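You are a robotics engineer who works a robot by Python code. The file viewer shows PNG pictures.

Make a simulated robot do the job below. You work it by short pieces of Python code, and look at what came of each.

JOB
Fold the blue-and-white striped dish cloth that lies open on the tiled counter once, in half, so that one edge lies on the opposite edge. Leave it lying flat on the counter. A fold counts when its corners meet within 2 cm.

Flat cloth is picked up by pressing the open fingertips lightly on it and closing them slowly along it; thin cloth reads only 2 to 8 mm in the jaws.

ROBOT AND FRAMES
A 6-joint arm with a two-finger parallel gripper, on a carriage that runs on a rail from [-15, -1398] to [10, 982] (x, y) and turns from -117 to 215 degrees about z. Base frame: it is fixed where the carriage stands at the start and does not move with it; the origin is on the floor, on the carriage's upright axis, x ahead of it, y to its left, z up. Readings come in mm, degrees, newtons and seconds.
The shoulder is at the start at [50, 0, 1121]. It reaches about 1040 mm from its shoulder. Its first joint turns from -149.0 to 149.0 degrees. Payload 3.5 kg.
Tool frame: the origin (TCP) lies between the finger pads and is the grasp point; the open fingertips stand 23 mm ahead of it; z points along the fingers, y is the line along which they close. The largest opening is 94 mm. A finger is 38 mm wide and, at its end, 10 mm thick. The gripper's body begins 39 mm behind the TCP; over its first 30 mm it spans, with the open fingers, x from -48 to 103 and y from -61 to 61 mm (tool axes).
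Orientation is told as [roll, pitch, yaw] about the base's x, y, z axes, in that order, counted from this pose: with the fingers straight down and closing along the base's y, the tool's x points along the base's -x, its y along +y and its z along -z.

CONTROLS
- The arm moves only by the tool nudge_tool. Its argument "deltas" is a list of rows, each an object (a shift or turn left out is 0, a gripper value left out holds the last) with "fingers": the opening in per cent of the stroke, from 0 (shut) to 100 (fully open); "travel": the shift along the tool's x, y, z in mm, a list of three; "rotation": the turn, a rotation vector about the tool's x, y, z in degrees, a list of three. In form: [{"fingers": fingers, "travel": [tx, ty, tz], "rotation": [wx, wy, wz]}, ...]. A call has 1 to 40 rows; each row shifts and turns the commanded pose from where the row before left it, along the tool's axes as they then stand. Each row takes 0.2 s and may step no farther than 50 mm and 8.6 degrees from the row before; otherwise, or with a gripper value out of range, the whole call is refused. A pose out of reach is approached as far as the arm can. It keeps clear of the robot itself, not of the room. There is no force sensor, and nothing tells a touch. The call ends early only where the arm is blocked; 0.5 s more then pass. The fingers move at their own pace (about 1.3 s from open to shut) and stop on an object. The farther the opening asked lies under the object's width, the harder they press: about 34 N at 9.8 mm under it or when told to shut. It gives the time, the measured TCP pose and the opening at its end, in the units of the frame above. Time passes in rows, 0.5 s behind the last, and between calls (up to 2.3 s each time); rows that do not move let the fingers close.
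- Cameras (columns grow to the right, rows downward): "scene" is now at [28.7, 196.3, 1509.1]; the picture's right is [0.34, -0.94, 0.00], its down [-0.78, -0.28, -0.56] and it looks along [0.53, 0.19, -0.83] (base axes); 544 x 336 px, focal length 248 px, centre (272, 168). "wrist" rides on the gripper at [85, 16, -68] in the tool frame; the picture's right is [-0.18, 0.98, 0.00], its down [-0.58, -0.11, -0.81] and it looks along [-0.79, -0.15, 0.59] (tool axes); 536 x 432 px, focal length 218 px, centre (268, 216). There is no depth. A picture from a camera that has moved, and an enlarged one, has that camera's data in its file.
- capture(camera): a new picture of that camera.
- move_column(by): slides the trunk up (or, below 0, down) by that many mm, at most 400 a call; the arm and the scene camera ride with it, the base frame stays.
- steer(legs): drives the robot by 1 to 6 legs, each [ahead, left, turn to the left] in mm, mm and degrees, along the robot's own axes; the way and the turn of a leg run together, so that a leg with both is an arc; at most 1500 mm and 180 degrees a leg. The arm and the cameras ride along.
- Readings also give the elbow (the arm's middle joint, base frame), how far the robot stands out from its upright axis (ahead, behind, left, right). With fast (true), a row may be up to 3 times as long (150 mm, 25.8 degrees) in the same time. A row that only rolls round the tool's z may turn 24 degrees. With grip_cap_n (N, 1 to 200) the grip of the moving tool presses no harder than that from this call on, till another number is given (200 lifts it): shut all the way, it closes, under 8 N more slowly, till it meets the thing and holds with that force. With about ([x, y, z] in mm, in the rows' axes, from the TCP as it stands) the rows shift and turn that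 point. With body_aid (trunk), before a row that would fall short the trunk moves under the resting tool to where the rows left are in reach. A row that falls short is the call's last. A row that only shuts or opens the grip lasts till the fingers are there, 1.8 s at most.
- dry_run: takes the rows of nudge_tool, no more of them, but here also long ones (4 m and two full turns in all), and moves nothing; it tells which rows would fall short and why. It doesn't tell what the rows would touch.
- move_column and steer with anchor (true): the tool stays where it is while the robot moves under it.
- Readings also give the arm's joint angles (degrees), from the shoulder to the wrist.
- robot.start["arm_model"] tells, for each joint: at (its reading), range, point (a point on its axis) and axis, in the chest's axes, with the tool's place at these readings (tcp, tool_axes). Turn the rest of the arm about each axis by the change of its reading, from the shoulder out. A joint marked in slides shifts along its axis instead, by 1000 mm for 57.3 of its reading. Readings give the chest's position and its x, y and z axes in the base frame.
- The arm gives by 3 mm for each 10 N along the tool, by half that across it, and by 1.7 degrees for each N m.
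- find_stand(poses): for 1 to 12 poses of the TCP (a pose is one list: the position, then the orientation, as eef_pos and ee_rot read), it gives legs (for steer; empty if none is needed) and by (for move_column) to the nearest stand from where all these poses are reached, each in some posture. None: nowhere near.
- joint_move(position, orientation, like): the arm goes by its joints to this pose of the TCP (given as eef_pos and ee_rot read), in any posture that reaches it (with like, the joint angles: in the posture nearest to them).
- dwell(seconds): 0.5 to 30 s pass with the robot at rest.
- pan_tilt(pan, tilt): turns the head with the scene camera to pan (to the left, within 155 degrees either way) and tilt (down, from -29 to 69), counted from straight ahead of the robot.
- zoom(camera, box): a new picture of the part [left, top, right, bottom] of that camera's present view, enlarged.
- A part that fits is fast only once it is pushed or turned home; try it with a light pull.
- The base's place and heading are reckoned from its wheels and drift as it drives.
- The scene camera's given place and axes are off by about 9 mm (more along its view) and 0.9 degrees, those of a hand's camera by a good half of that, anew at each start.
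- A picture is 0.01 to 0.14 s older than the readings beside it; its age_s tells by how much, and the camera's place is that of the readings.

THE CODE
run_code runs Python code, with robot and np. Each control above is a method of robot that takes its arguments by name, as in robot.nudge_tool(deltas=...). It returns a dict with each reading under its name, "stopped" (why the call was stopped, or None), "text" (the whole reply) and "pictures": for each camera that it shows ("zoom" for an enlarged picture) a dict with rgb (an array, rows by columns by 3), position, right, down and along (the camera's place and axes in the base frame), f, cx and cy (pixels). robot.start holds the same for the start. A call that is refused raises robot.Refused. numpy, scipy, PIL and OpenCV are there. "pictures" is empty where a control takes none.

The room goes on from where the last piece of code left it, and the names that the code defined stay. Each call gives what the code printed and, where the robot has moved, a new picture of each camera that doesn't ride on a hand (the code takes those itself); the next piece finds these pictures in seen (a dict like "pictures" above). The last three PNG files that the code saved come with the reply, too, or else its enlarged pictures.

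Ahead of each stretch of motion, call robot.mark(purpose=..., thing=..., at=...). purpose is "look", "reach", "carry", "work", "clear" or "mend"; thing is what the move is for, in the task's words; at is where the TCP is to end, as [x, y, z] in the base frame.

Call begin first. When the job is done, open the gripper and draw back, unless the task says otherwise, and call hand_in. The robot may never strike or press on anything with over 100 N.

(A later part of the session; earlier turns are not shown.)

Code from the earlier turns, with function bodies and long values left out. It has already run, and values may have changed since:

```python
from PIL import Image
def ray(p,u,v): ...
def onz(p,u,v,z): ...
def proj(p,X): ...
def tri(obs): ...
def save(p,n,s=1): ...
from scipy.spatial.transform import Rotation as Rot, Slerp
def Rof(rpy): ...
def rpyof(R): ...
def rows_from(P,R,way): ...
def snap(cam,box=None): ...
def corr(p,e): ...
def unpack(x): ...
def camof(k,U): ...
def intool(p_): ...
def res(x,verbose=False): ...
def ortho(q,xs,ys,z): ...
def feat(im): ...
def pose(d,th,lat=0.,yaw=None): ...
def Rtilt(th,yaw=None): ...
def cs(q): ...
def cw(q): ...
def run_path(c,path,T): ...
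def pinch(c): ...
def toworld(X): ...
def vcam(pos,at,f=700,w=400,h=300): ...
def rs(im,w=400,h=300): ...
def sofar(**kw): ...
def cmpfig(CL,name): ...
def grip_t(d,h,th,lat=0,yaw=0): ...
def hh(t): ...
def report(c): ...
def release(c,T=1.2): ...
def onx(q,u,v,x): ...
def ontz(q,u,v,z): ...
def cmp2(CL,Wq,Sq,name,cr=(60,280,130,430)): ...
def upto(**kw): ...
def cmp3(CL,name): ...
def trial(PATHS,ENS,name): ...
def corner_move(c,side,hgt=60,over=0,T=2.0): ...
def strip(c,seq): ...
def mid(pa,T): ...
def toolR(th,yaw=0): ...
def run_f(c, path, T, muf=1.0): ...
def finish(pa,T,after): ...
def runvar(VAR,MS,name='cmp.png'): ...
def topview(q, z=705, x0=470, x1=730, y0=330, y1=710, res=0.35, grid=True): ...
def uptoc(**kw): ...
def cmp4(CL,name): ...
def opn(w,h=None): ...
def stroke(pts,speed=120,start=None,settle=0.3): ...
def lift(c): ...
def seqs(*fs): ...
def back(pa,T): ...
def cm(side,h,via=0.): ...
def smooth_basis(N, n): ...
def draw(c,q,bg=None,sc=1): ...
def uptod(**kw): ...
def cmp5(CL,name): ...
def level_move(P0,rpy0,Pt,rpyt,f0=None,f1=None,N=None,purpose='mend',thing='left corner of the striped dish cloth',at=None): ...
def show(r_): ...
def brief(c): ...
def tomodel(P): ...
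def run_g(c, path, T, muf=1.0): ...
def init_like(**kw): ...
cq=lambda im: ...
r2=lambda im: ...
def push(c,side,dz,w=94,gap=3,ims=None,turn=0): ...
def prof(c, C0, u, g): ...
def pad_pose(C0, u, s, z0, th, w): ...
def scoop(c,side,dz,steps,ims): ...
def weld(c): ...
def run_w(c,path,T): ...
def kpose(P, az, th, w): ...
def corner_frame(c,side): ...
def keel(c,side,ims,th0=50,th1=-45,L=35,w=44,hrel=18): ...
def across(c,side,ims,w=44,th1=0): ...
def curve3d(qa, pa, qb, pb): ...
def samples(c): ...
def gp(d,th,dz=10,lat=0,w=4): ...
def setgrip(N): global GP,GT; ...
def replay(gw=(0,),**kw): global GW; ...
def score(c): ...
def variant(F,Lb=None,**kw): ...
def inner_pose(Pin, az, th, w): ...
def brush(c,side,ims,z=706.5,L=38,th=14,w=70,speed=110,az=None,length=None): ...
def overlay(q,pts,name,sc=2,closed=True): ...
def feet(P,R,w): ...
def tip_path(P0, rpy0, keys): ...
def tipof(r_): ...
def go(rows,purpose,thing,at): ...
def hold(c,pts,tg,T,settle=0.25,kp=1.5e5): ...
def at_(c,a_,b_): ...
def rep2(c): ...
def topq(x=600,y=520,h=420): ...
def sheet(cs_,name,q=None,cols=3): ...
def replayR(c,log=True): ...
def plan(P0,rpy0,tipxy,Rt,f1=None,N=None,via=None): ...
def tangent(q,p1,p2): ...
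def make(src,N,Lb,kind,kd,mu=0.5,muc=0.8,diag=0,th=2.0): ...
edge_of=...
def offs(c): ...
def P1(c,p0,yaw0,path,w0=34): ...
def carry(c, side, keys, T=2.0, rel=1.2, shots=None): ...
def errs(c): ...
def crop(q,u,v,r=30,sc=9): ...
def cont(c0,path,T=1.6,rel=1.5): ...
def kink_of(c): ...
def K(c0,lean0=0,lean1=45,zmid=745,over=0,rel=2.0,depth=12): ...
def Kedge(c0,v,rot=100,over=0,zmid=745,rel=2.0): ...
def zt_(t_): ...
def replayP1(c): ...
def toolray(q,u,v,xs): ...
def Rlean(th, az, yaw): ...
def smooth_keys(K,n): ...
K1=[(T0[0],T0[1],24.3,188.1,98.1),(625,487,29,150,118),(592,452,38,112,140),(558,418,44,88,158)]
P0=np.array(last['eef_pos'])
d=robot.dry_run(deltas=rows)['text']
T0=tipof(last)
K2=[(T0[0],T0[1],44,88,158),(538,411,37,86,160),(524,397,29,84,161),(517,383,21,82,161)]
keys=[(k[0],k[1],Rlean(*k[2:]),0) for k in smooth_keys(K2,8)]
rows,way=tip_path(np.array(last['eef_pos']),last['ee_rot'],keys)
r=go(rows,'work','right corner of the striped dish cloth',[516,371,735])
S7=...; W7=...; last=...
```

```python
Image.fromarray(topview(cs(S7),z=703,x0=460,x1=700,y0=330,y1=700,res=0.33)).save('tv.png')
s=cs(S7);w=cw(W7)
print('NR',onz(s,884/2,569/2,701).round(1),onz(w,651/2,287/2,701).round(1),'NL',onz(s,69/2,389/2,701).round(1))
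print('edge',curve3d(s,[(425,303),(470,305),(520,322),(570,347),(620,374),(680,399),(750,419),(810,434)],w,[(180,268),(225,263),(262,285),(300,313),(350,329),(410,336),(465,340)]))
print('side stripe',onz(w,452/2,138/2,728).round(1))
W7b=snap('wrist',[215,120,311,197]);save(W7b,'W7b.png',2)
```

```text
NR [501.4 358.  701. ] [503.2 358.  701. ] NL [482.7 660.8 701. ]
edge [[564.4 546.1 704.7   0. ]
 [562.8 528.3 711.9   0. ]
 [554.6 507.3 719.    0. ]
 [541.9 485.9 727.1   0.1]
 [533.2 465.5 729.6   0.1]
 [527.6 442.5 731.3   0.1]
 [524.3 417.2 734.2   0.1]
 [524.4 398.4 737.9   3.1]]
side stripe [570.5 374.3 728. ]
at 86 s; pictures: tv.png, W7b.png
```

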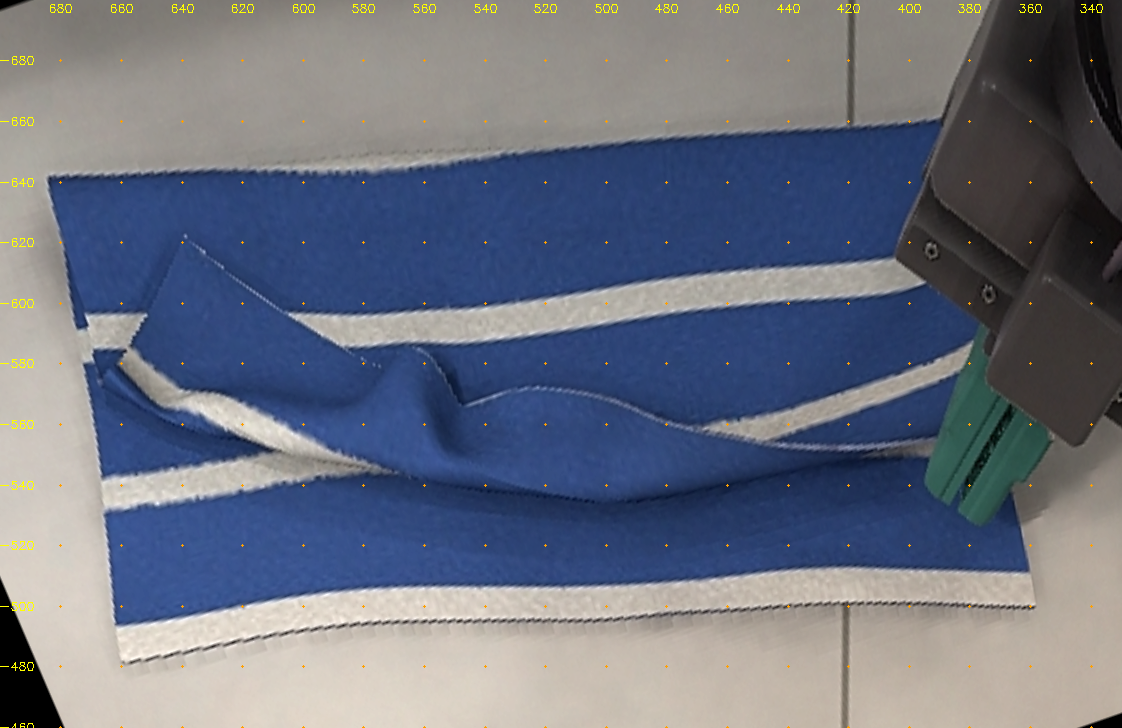

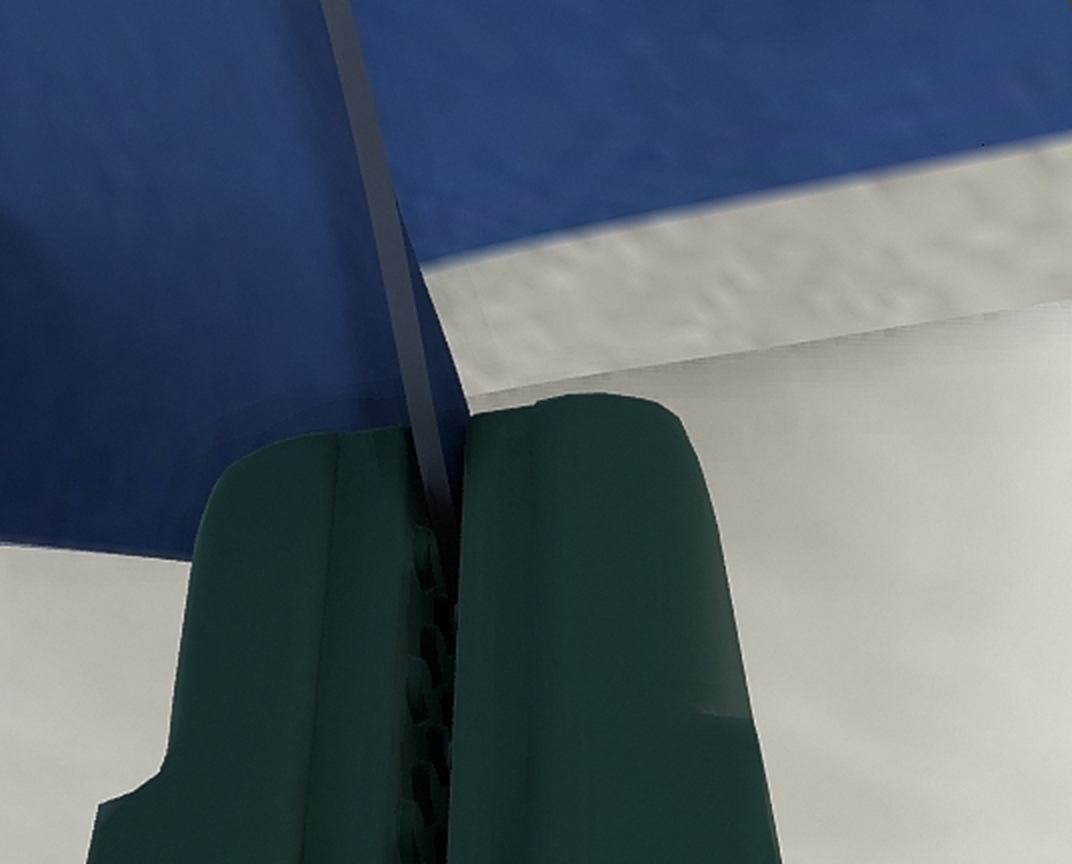

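```python
robot.mark(purpose='work',thing='right corner of the striped dish cloth',at=[507,364,733])
r=robot.move_column(by=-24);show(r)
T0=tipof(r)
keys=[(T0[0]+(508-T0[0])*s,T0[1]+(371-T0[1])*s,Rlean(21-6*s,82,161),0) for s in (0.3,0.68,1)]
rows,way=tip_path(np.array(r['eef_pos']),r['ee_rot'],keys);print([round((p_[0]+23*p_[1][:,2])[2]) for p_ in way])
r=go(rows,'work','right corner of the striped dish cloth',way[-1][0])
if r:
    last=r;W8=snap('wrist');save(W8,'W8.png',2);S8=snap('scene',[240,95,370,175]);save(S8,'S8.png',2)
    Image.fromarray(topview(cs(S8),z=703,x0=460,x1=700,y0=330,y1=700,res=0.33)).save('tv.png')
```

```text
{'t': 87.2, 'eef_pos': [515.4, 375.1, 740.3], 'ee_rot': [-20.6, -4.1, 162.1], 'grip_width': 0.9, 'trunk travel left (down, up)': [-426.0, 544.0], 'stopped': None} [1.0, -0.004, 0.0] []
[717, 714, 713]
{'t': 89.1, 'eef_pos': [507.4, 364.8, 734.9], 'ee_rot': [-14.9, -3.2, 161.3], 'grip_width': 0.9, 'trunk travel left (down, up)': [-426.0, 544.0], 'stopped': None} [1.0, -0.004, 0.0] []
tips [508.1 370.8 712.7]
at 89 s; pictures: scene, W8.png, S8.png, tv.png
```

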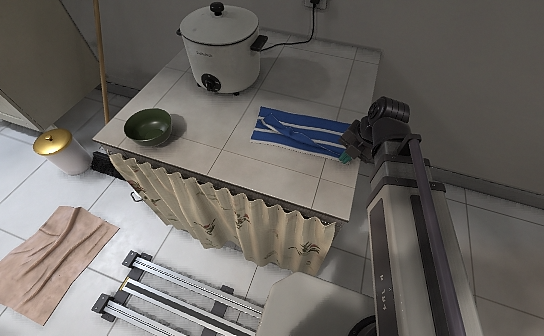

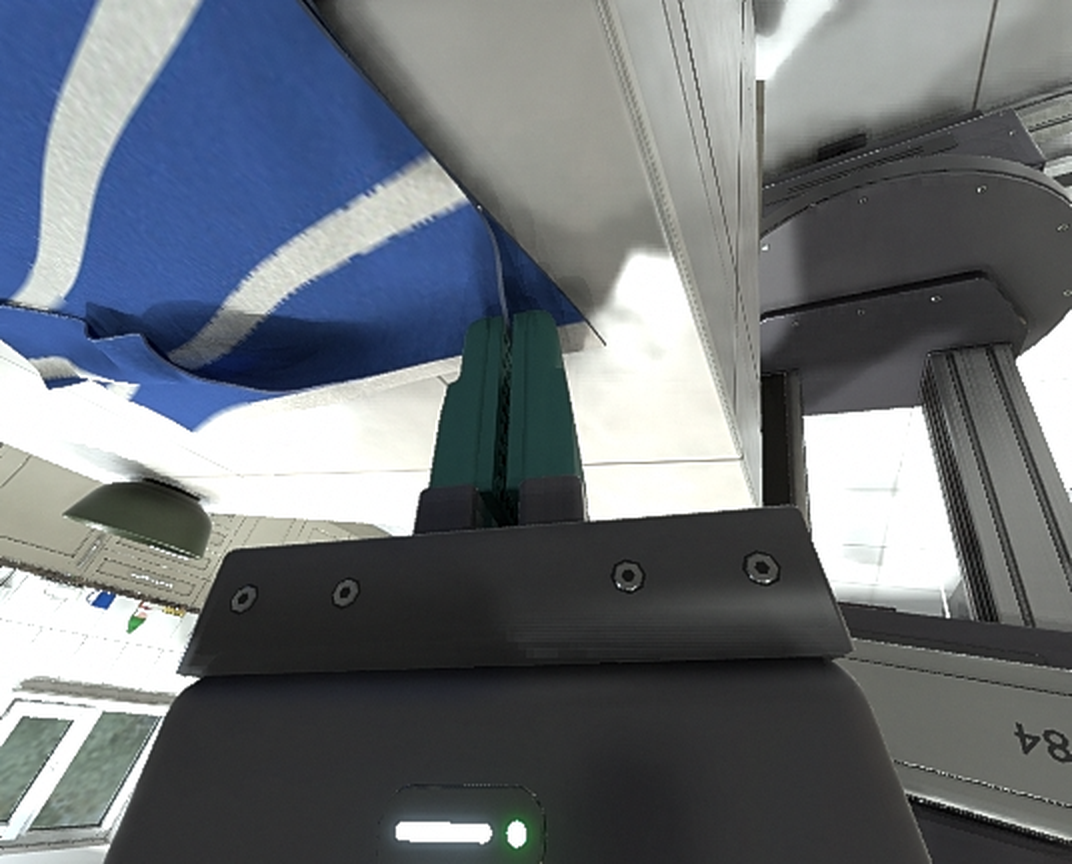

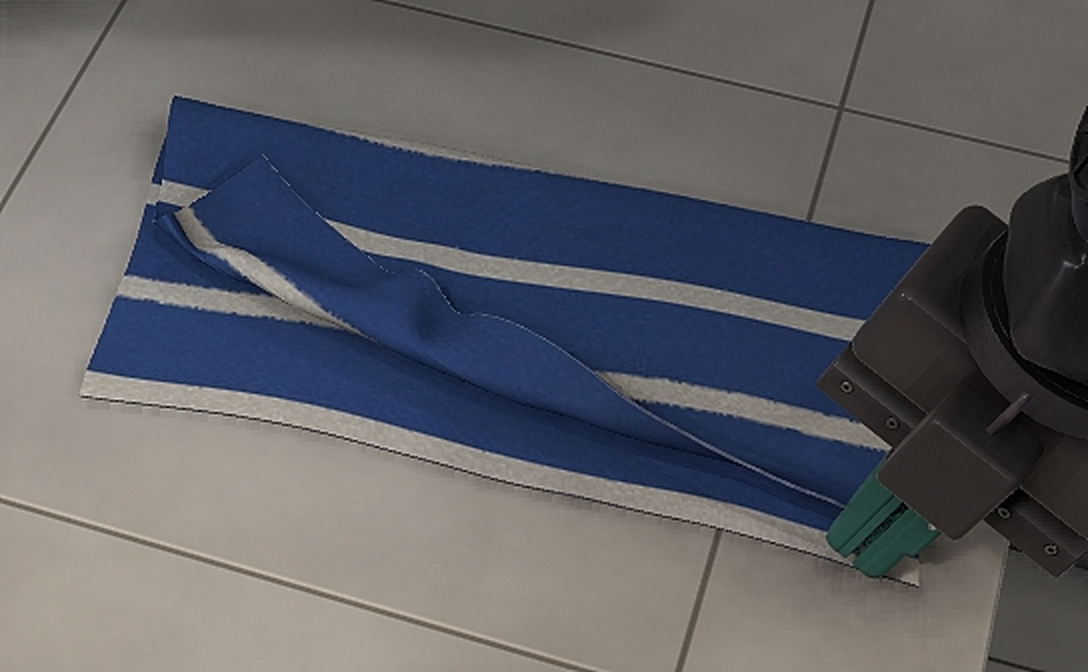

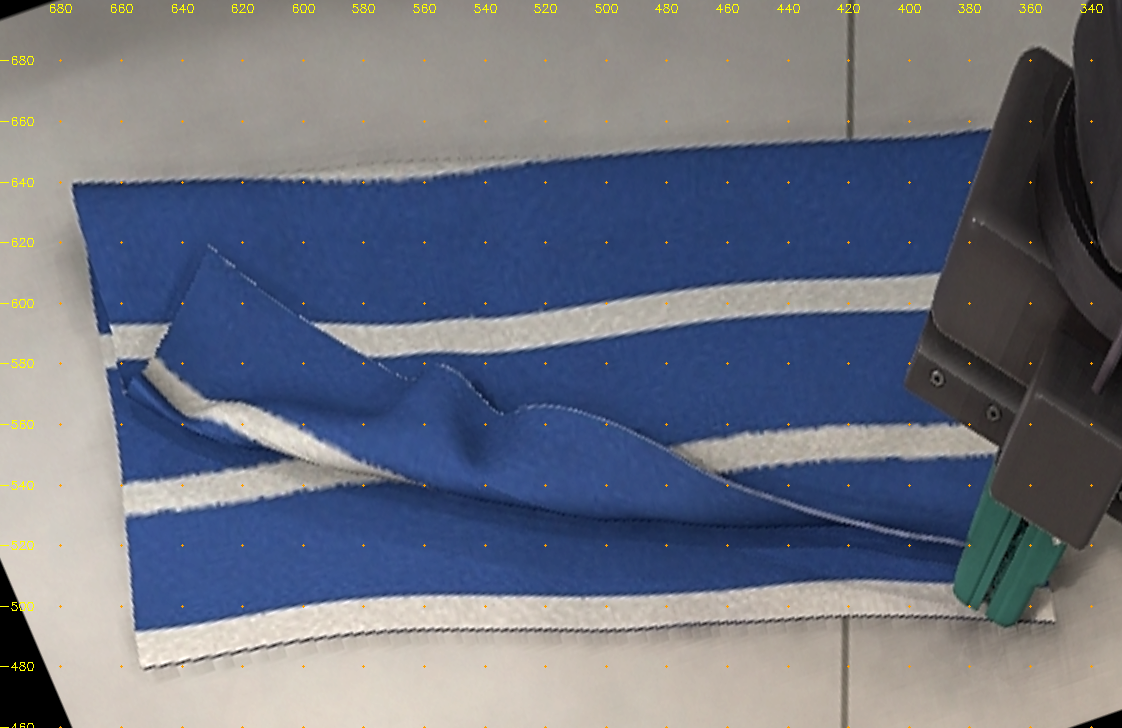

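```python
T0=tipof(last)
keys=[(T0[0]+dx,T0[1]+dy,Rlean(t,82,161),f) for dx,dy,t,f in [(0,-2,16,14),(0,-5,18,30)]]
rows,way=tip_path(np.array(last['eef_pos']),last['ee_rot'],keys)
r=go(rows,'clear','right corner of the striped dish cloth',way[-1][0]+[0,0,42])
if r:
    W9a=snap('wrist');save(W9a,'W9a.png',2)
    last=robot.move_column(by=42);show(last)
    W9=snap('wrist');save(W9,'W9.png',2);S9=snap('scene',[240,102,370,182]);save(S9,'S9.png',2)
```

```text
{'t': 90.3, 'eef_pos': [505.3, 359.9, 736.5], 'ee_rot': [-17.8, -2.9, 161.4], 'grip_width': 27.8, 'trunk travel left (down, up)': [-426.0, 544.0], 'stopped': None} [1.0, -0.004, 0.0] []
tips [506.5 366.9 714.6]
{'t': 91.5, 'eef_pos': [505.9, 359.4, 779.9], 'ee_rot': [-17.7, -3.0, 161.5], 'grip_width': 27.8, 'trunk travel left (down, up)': [-468.0, 502.0], 'stopped': None} [1.0, -0.004, 0.0] []
at 92 s; pictures: scene, W9a.png, W9.png, S9.png
```

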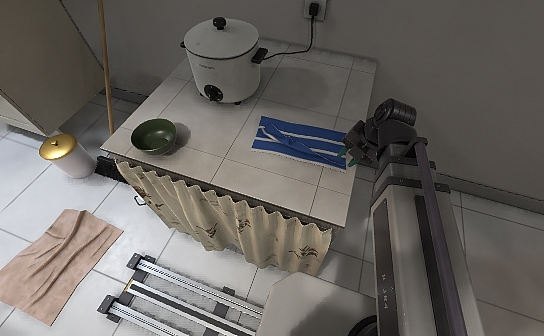

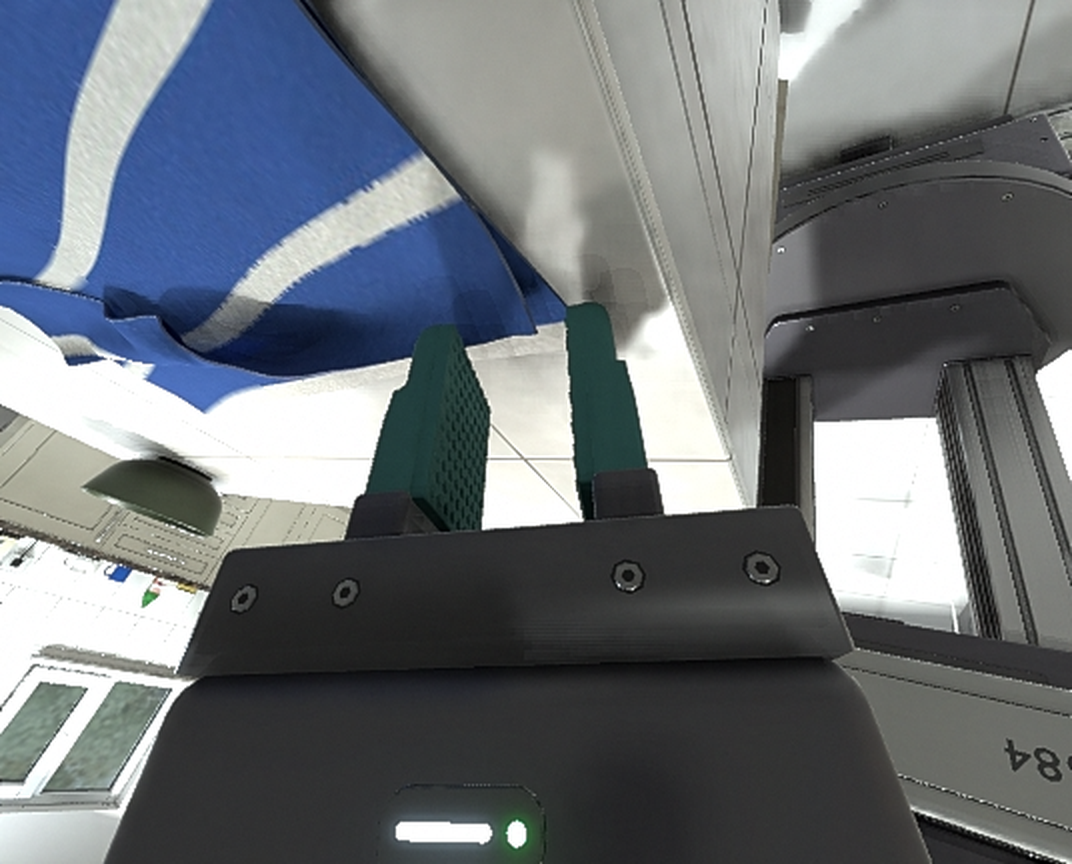

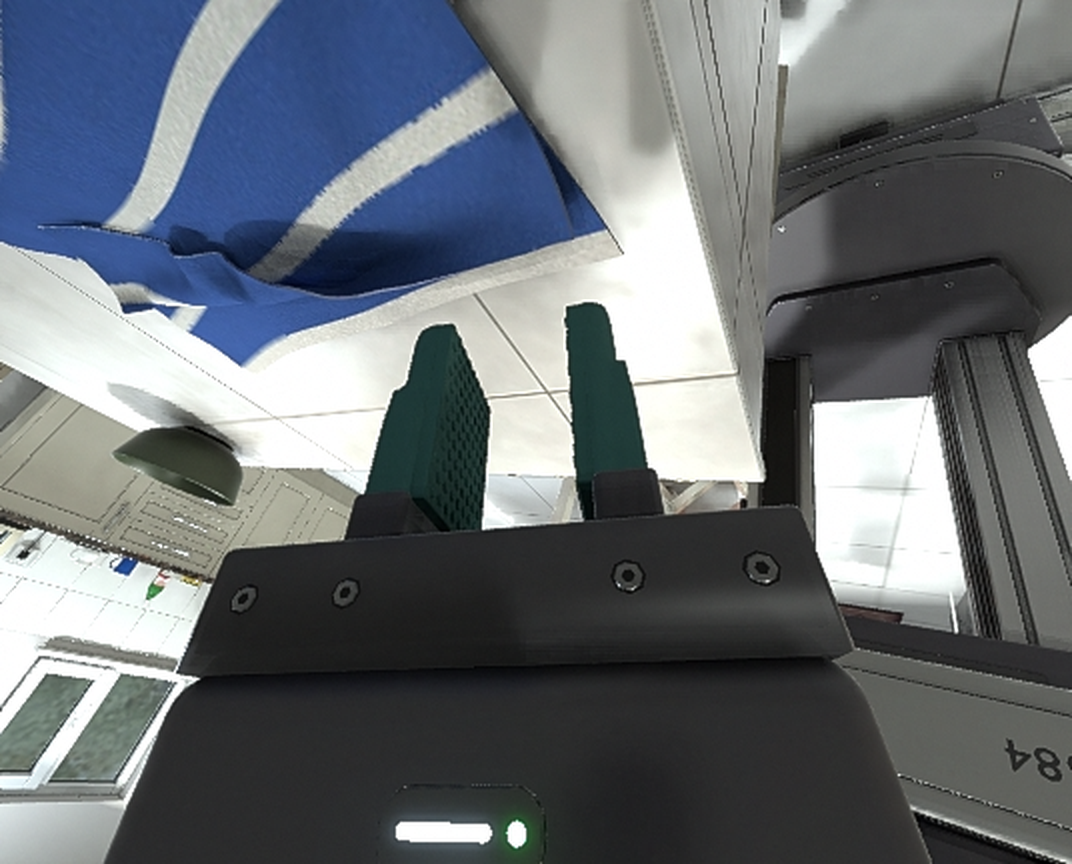

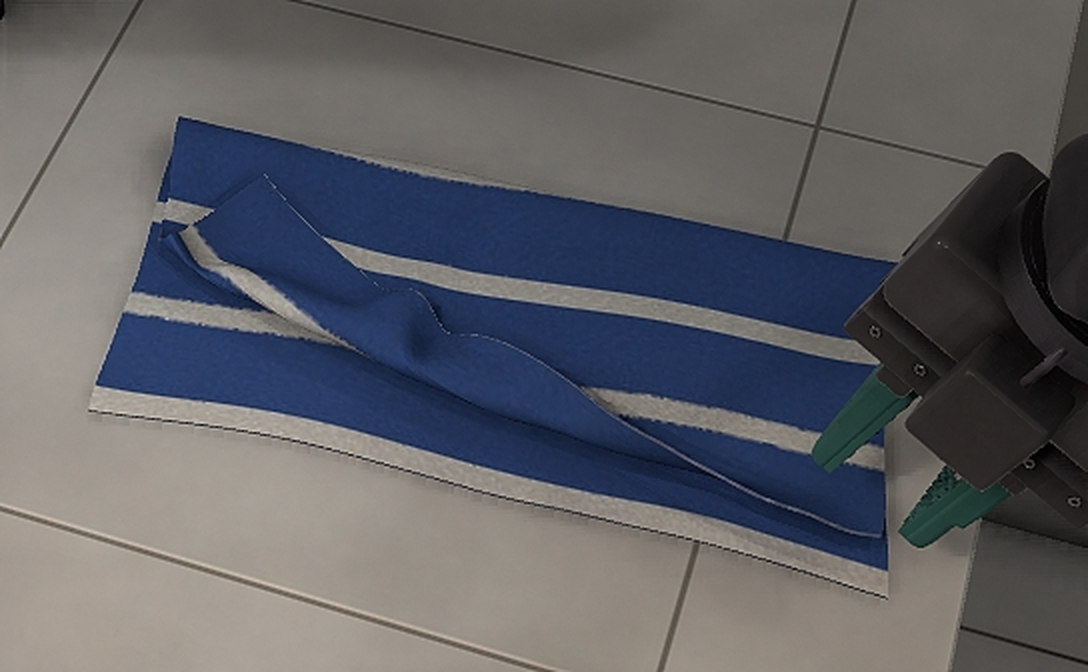

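```python
W9b=snap('wrist',[245,70,335,143]);save(W9b,'W9b.png',2)
S9b=snap('scene',[305,140,355,176]);save(S9b,'S9b.png',2)
s=cs(S9);w=cw(W9)
E=curve3d(s,[(380,290),(410,289),(435,308),(450,332),(480,335),(520,351),(560,374),(600,405),(650,438),(700,464),(750,492),(800,515),(850,532)],w,[(130,232),(170,240),(174,255),(205,253),(225,255),(245,274),(280,289),(330,297),(380,290),(430,278),(480,266),(530,252),(572,238)])
print(E)
print('corner',tri([(s,882/2,536/2),(w,572/2,238/2)]),'NR',onz(s,888/2,598/2,701),onz(w,622/2,253/2,701))
Image.fromarray(topview(cs(S9),z=703,x0=460,x1=700,y0=330,y1=700,res=0.33)).save('tv.png')
```

```text
[[576.  566.8 700.6   0. ]
 [575.8 554.6 706.    0. ]
 [566.  541.8 710.3   0.1]
 [560.  533.6 705.6   0. ]
 [558.8 521.5 709.7   0.1]
 [548.9 503.8 718.4   0.1]
 [539.6 486.3 722.4   0. ]
 [530.6 468.7 721.8   0.1]
 [524.1 447.8 718.7   0.1]
 [520.6 427.9 716.2   0. ]
 [517.  408.  712.6   0.1]
 [514.6 388.5 710.2   0. ]
 [513.7 369.9 709.3   0. ]]
corner (array([514.54016212, 358.68978829, 710.69137898]), [0.24281925444375335, 0.24281925444376737]) NR [495.83788229 351.16114687 701.        ] [498.48787228 349.39058047 701.        ]
at 92 s; pictures: W9b.png, S9b.png, tv.png
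```

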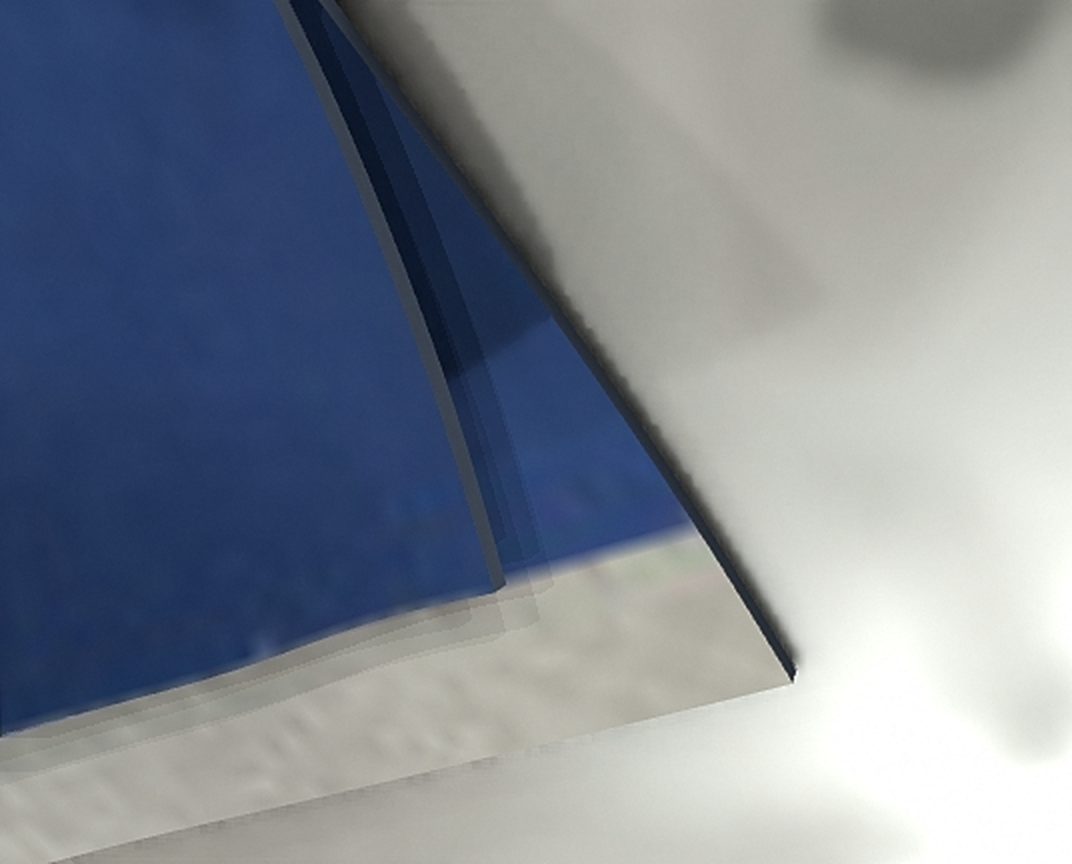

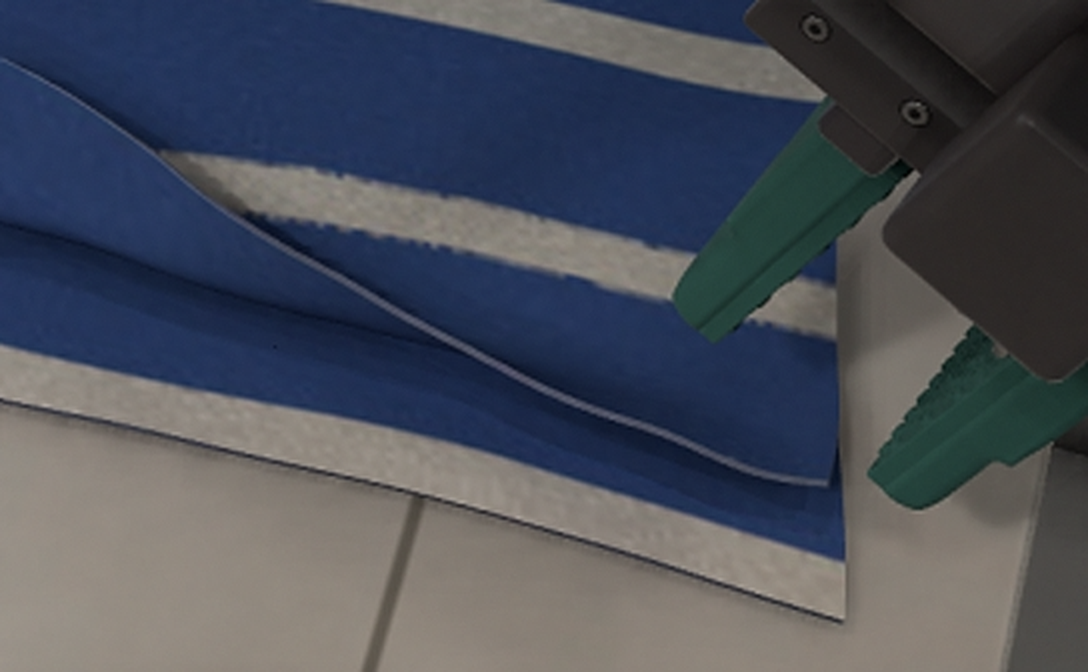

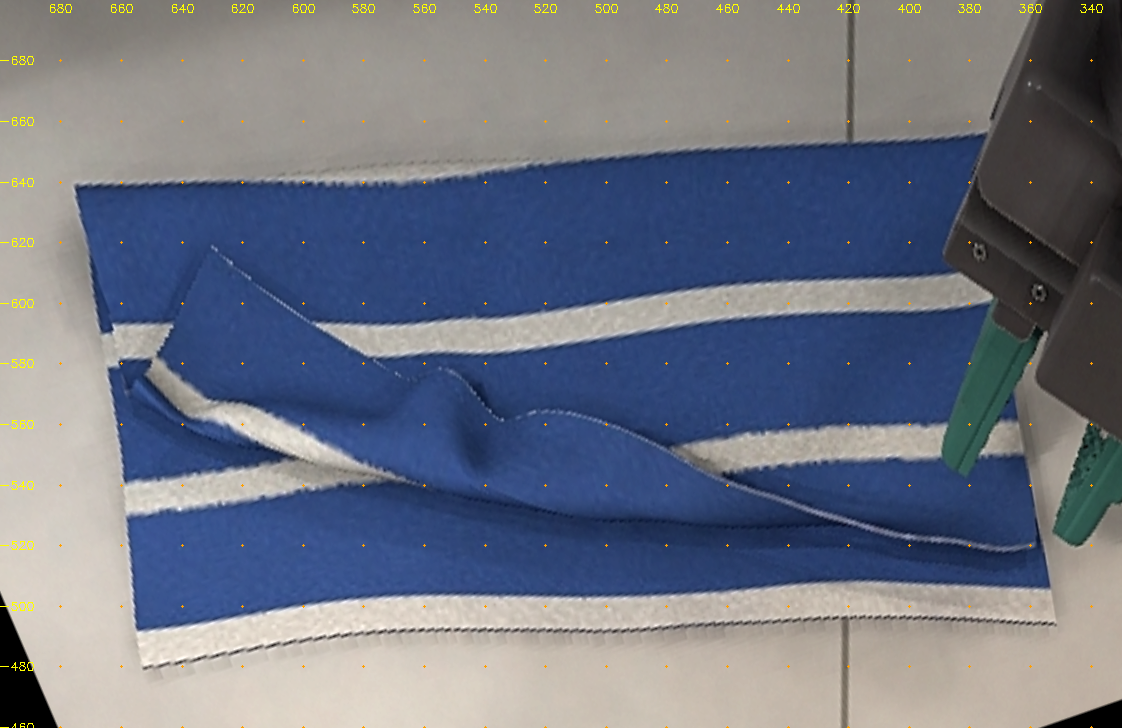

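```python
Rt=Rof([25,0,61])
rows,way=plan(last['eef_pos'],last['ee_rot'],(543,507),Rt,f1=32,N=18)
print(max(np.linalg.norm(r_['rotation']) for r_ in rows),min(round((p_[0]+23*p_[1][:,2])[2]) for p_ in way))
r=go(rows,'mend','raised edge of the striped dish cloth',np.r_[way[-1][0][:2],735.5])
if r:
    last=r;WA=snap('wrist');save(WA,'WA.png',2);SA=snap('scene',[240,102,370,182]);save(SA,'SA.png',2)
    P_=np.array(r['eef_pos']);R_=Rof(r['ee_rot']);P_[2]+=714.5-tipof(r)[2]
    overlay(cw(WA),feet(P_,R_,r['grip_width']),'ov.png')
```

```text
7.334336201974435 752
{'t': 95.6, 'eef_pos': [550.6, 501.7, 788.3], 'ee_rot': [25.0, 0.0, 61.1], 'grip_width': 30.3, 'trunk travel left (down, up)': [-468.0, 502.0], 'stopped': None} [1.0, -0.004, 0.0001] []
tips [542.1 506.4 767.5]
at 96 s; pictures: scene, WA.png, SA.png, ov.png
```

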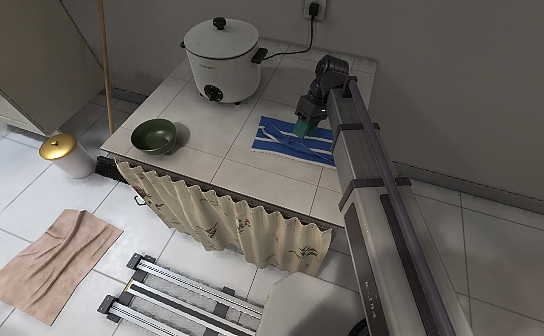

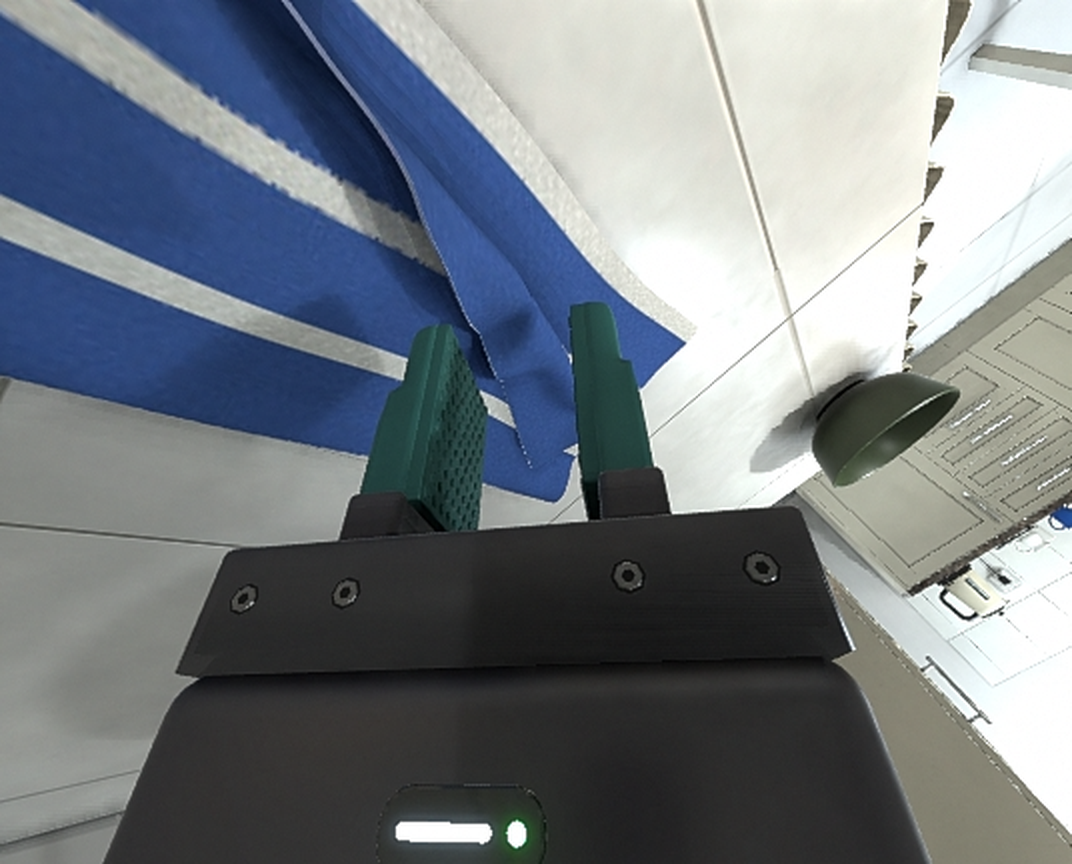

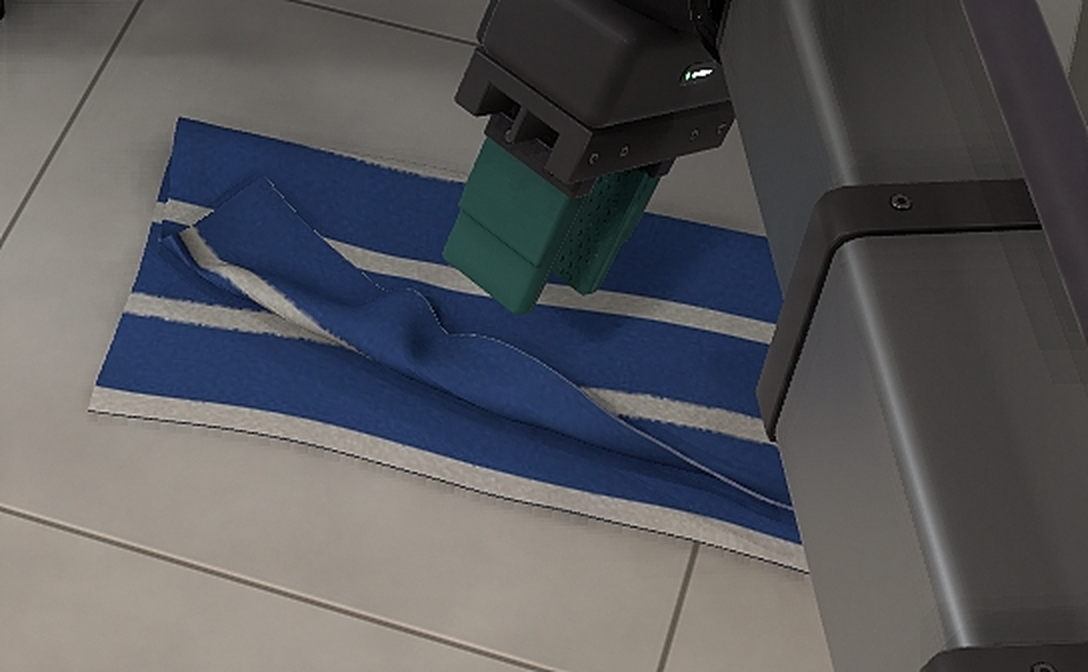

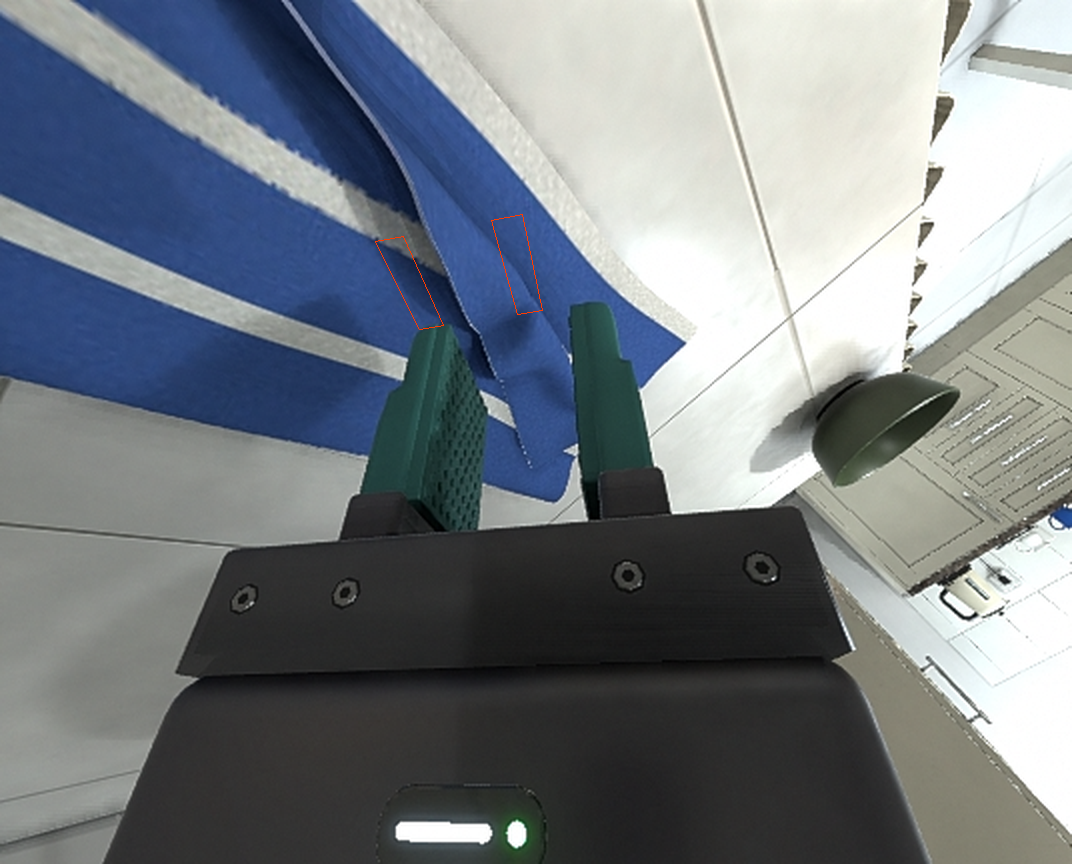

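```python
show(last)
qw=snap('wrist',None) if True else None
```

```text
{'t': 95.6, 'eef_pos': [550.6, 501.7, 788.3], 'ee_rot': [25.0, 0.0, 61.1], 'grip_width': 30.3, 'trunk travel left (down, up)': [-468.0, 502.0], 'stopped': None} [1.0, -0.004, 0.0001] []
at 96 s; pictures: none, as the robot has not moved
```

```python
qw=snap('wrist');qs=snap('scene',[240,102,370,182])
save(qw,'w.png',2);save(qs,'s.png',2)
print(qw['rgb'].shape,qs['rgb'].shape)
P=np.array(last['eef_pos']);R=Rof(last['ee_rot'])
overlay(cw(qw),feet(P+[0,0,-53],R,30.3),'o.png')
```

```text
(432, 536, 3) (336, 544, 3)
at 96 s; pictures: w.png, s.png, o.png
```

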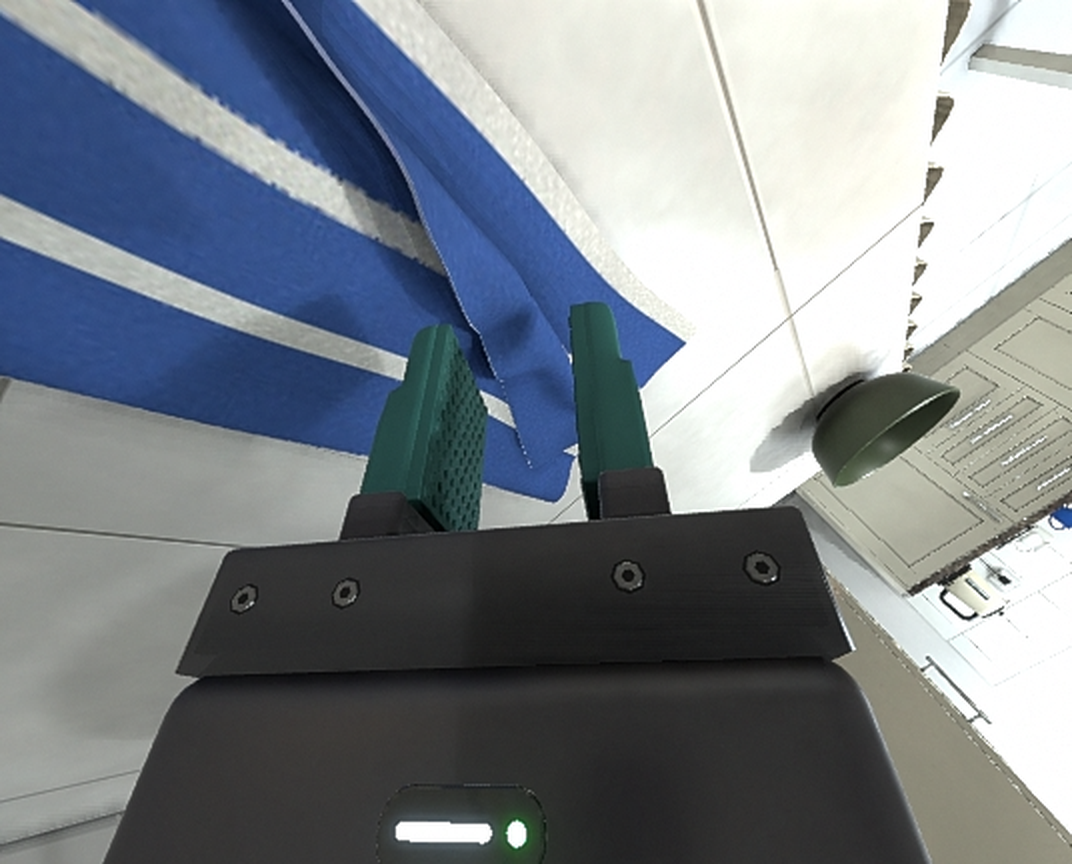

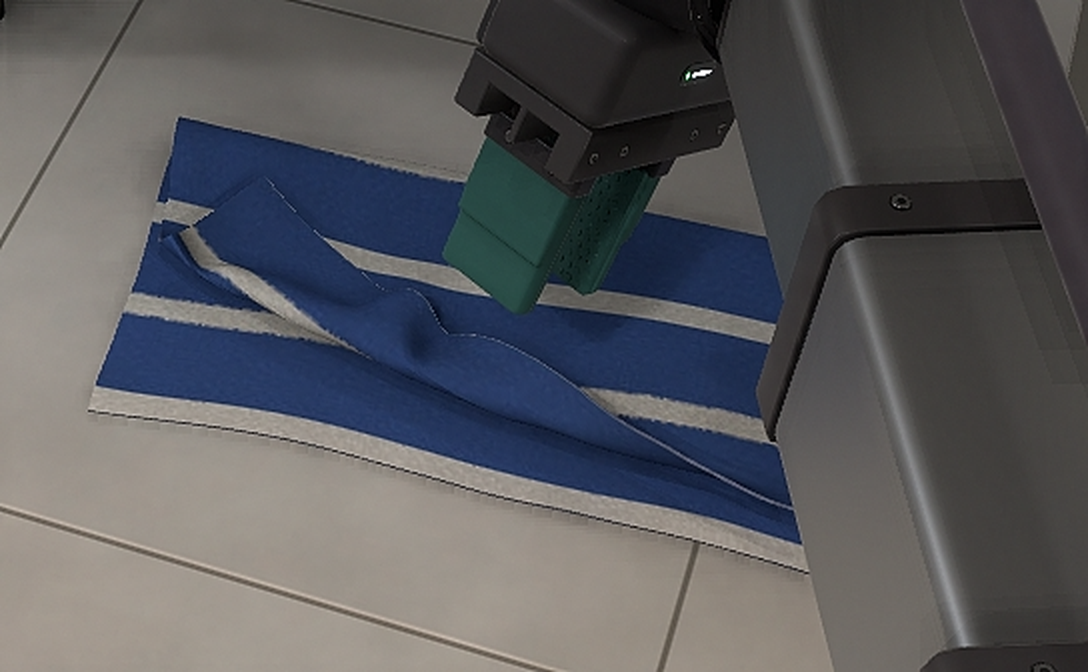

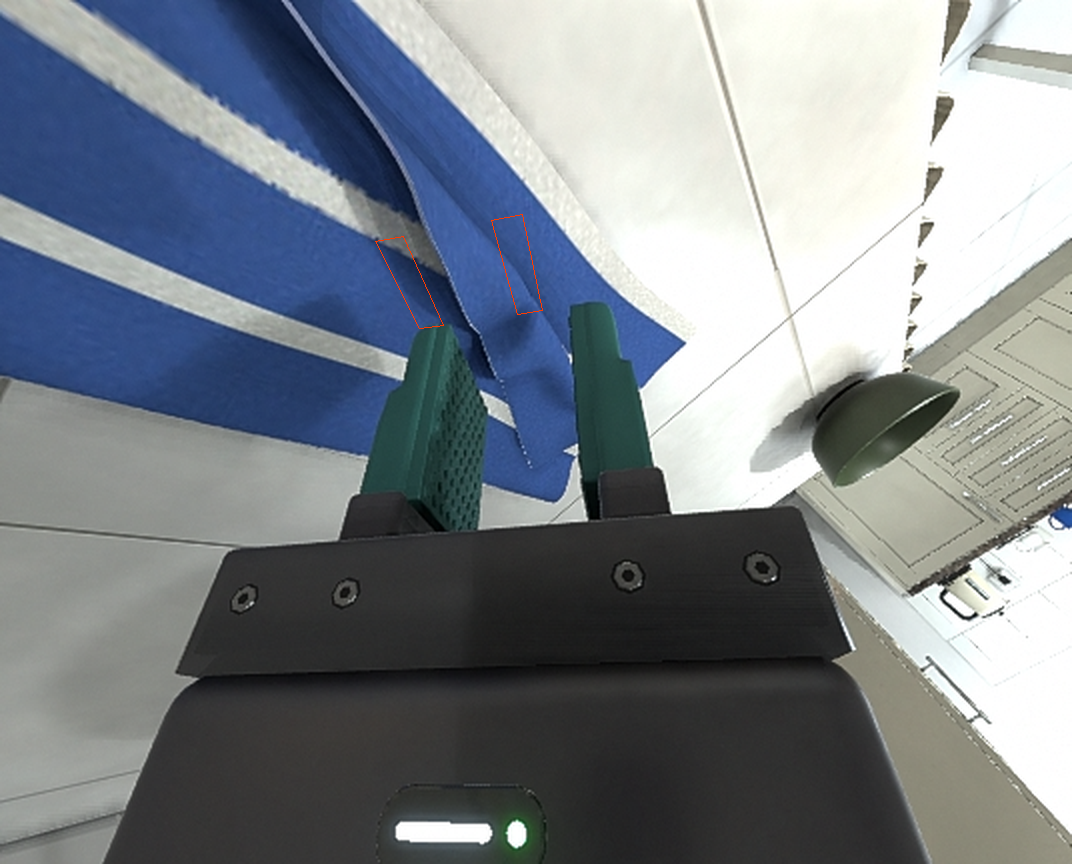

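```python
robot.mark(purpose='mend',thing='turned-back edge of the dish cloth',at=[550.6,501.7,735.3])
last=robot.move_column(by=-53);show(last);print(tipof(last),edge_of(last,1),edge_of(last,-1))
qw=snap('wrist');qs=snap('scene',[240,102,370,182])
save(qw,'w.png',2);save(qs,'s.png',2)
```

```text
{'t': 96.8, 'eef_pos': [552.3, 501.7, 734.8], 'ee_rot': [25.0, 0.0, 61.1], 'grip_width': 30.3, 'trunk travel left (down, up)': [-415.0, 555.0], 'stopped': None} [1.0, -0.004, -0.0001] []
[543.79029218 506.3976111  713.9549209 ] [531.76967136 513.03335029 720.35758756] [555.810913   499.7618719  707.55225423]
at 97 s; pictures: scene, w.png, s.png
```

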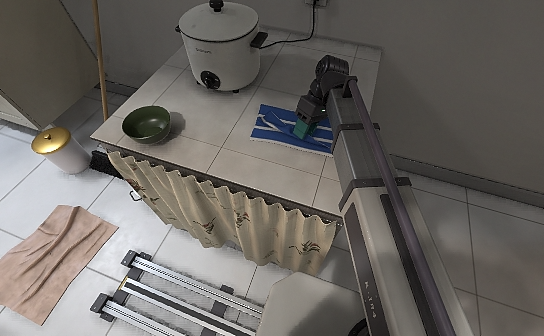

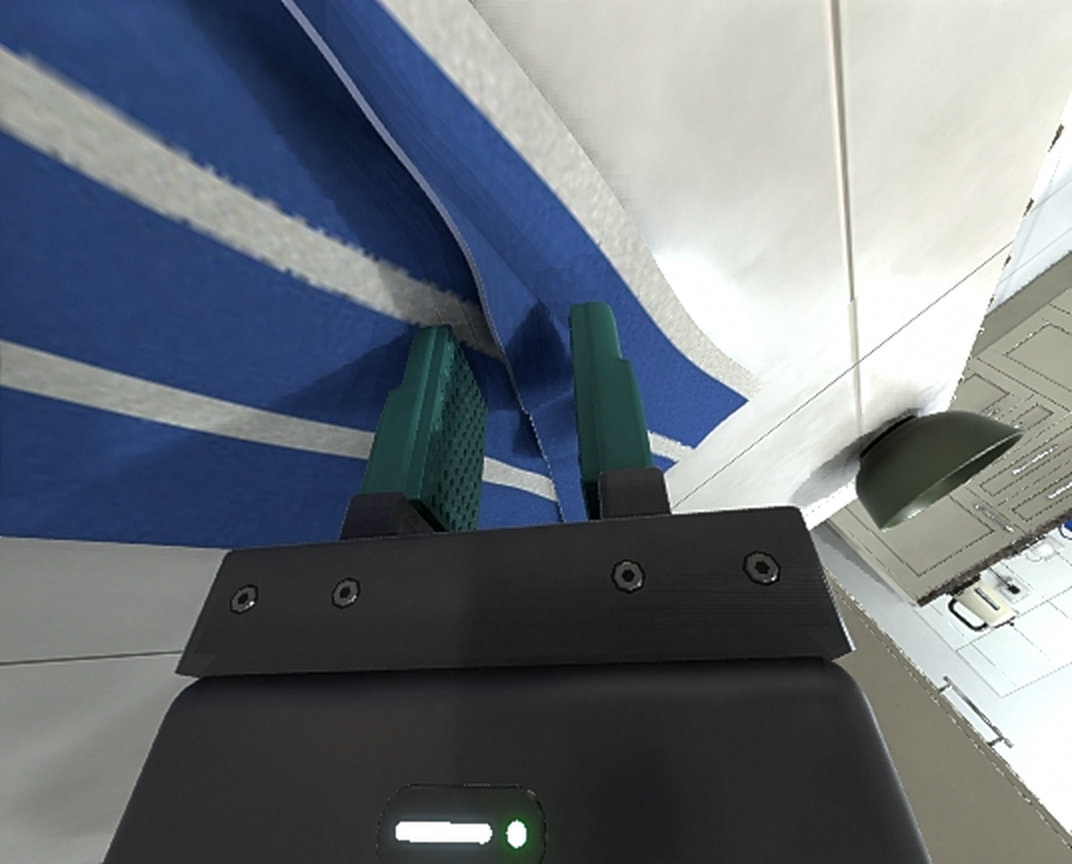

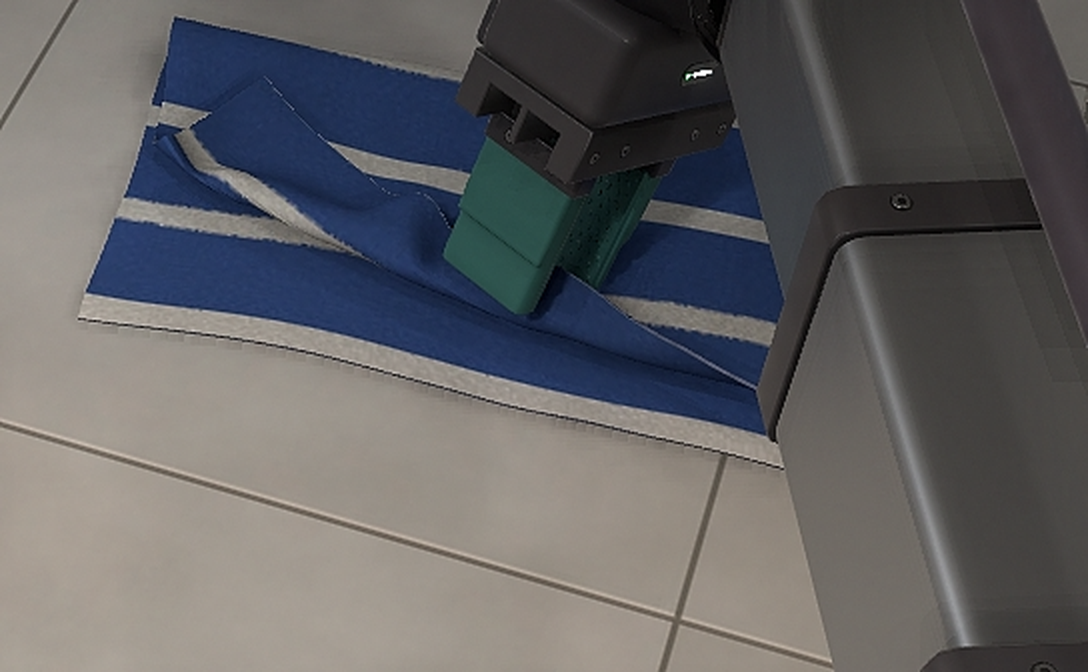

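```python
robot.mark(purpose='mend',thing='turned-back edge of the dish cloth',at=[552.3,501.7,734.8])
last=robot.nudge_tool(deltas=[{'fingers':0}]);show(last);print(tipof(last))
qw=snap('wrist');qs=snap('scene',[240,102,370,182])
save(qw,'w.png',2);save(qs,'s.png',2)
```

```text
{'t': 98.1, 'eef_pos': [552.2, 501.8, 734.9], 'ee_rot': [25.0, 0.0, 61.1], 'grip_width': 1.8, 'trunk travel left (down, up)': [-415.0, 555.0], 'stopped': None} [1.0, -0.004, 0.0] []
[543.69029218 506.4976111  714.0549209 ]
at 98 s; pictures: scene, w.png, s.png
```

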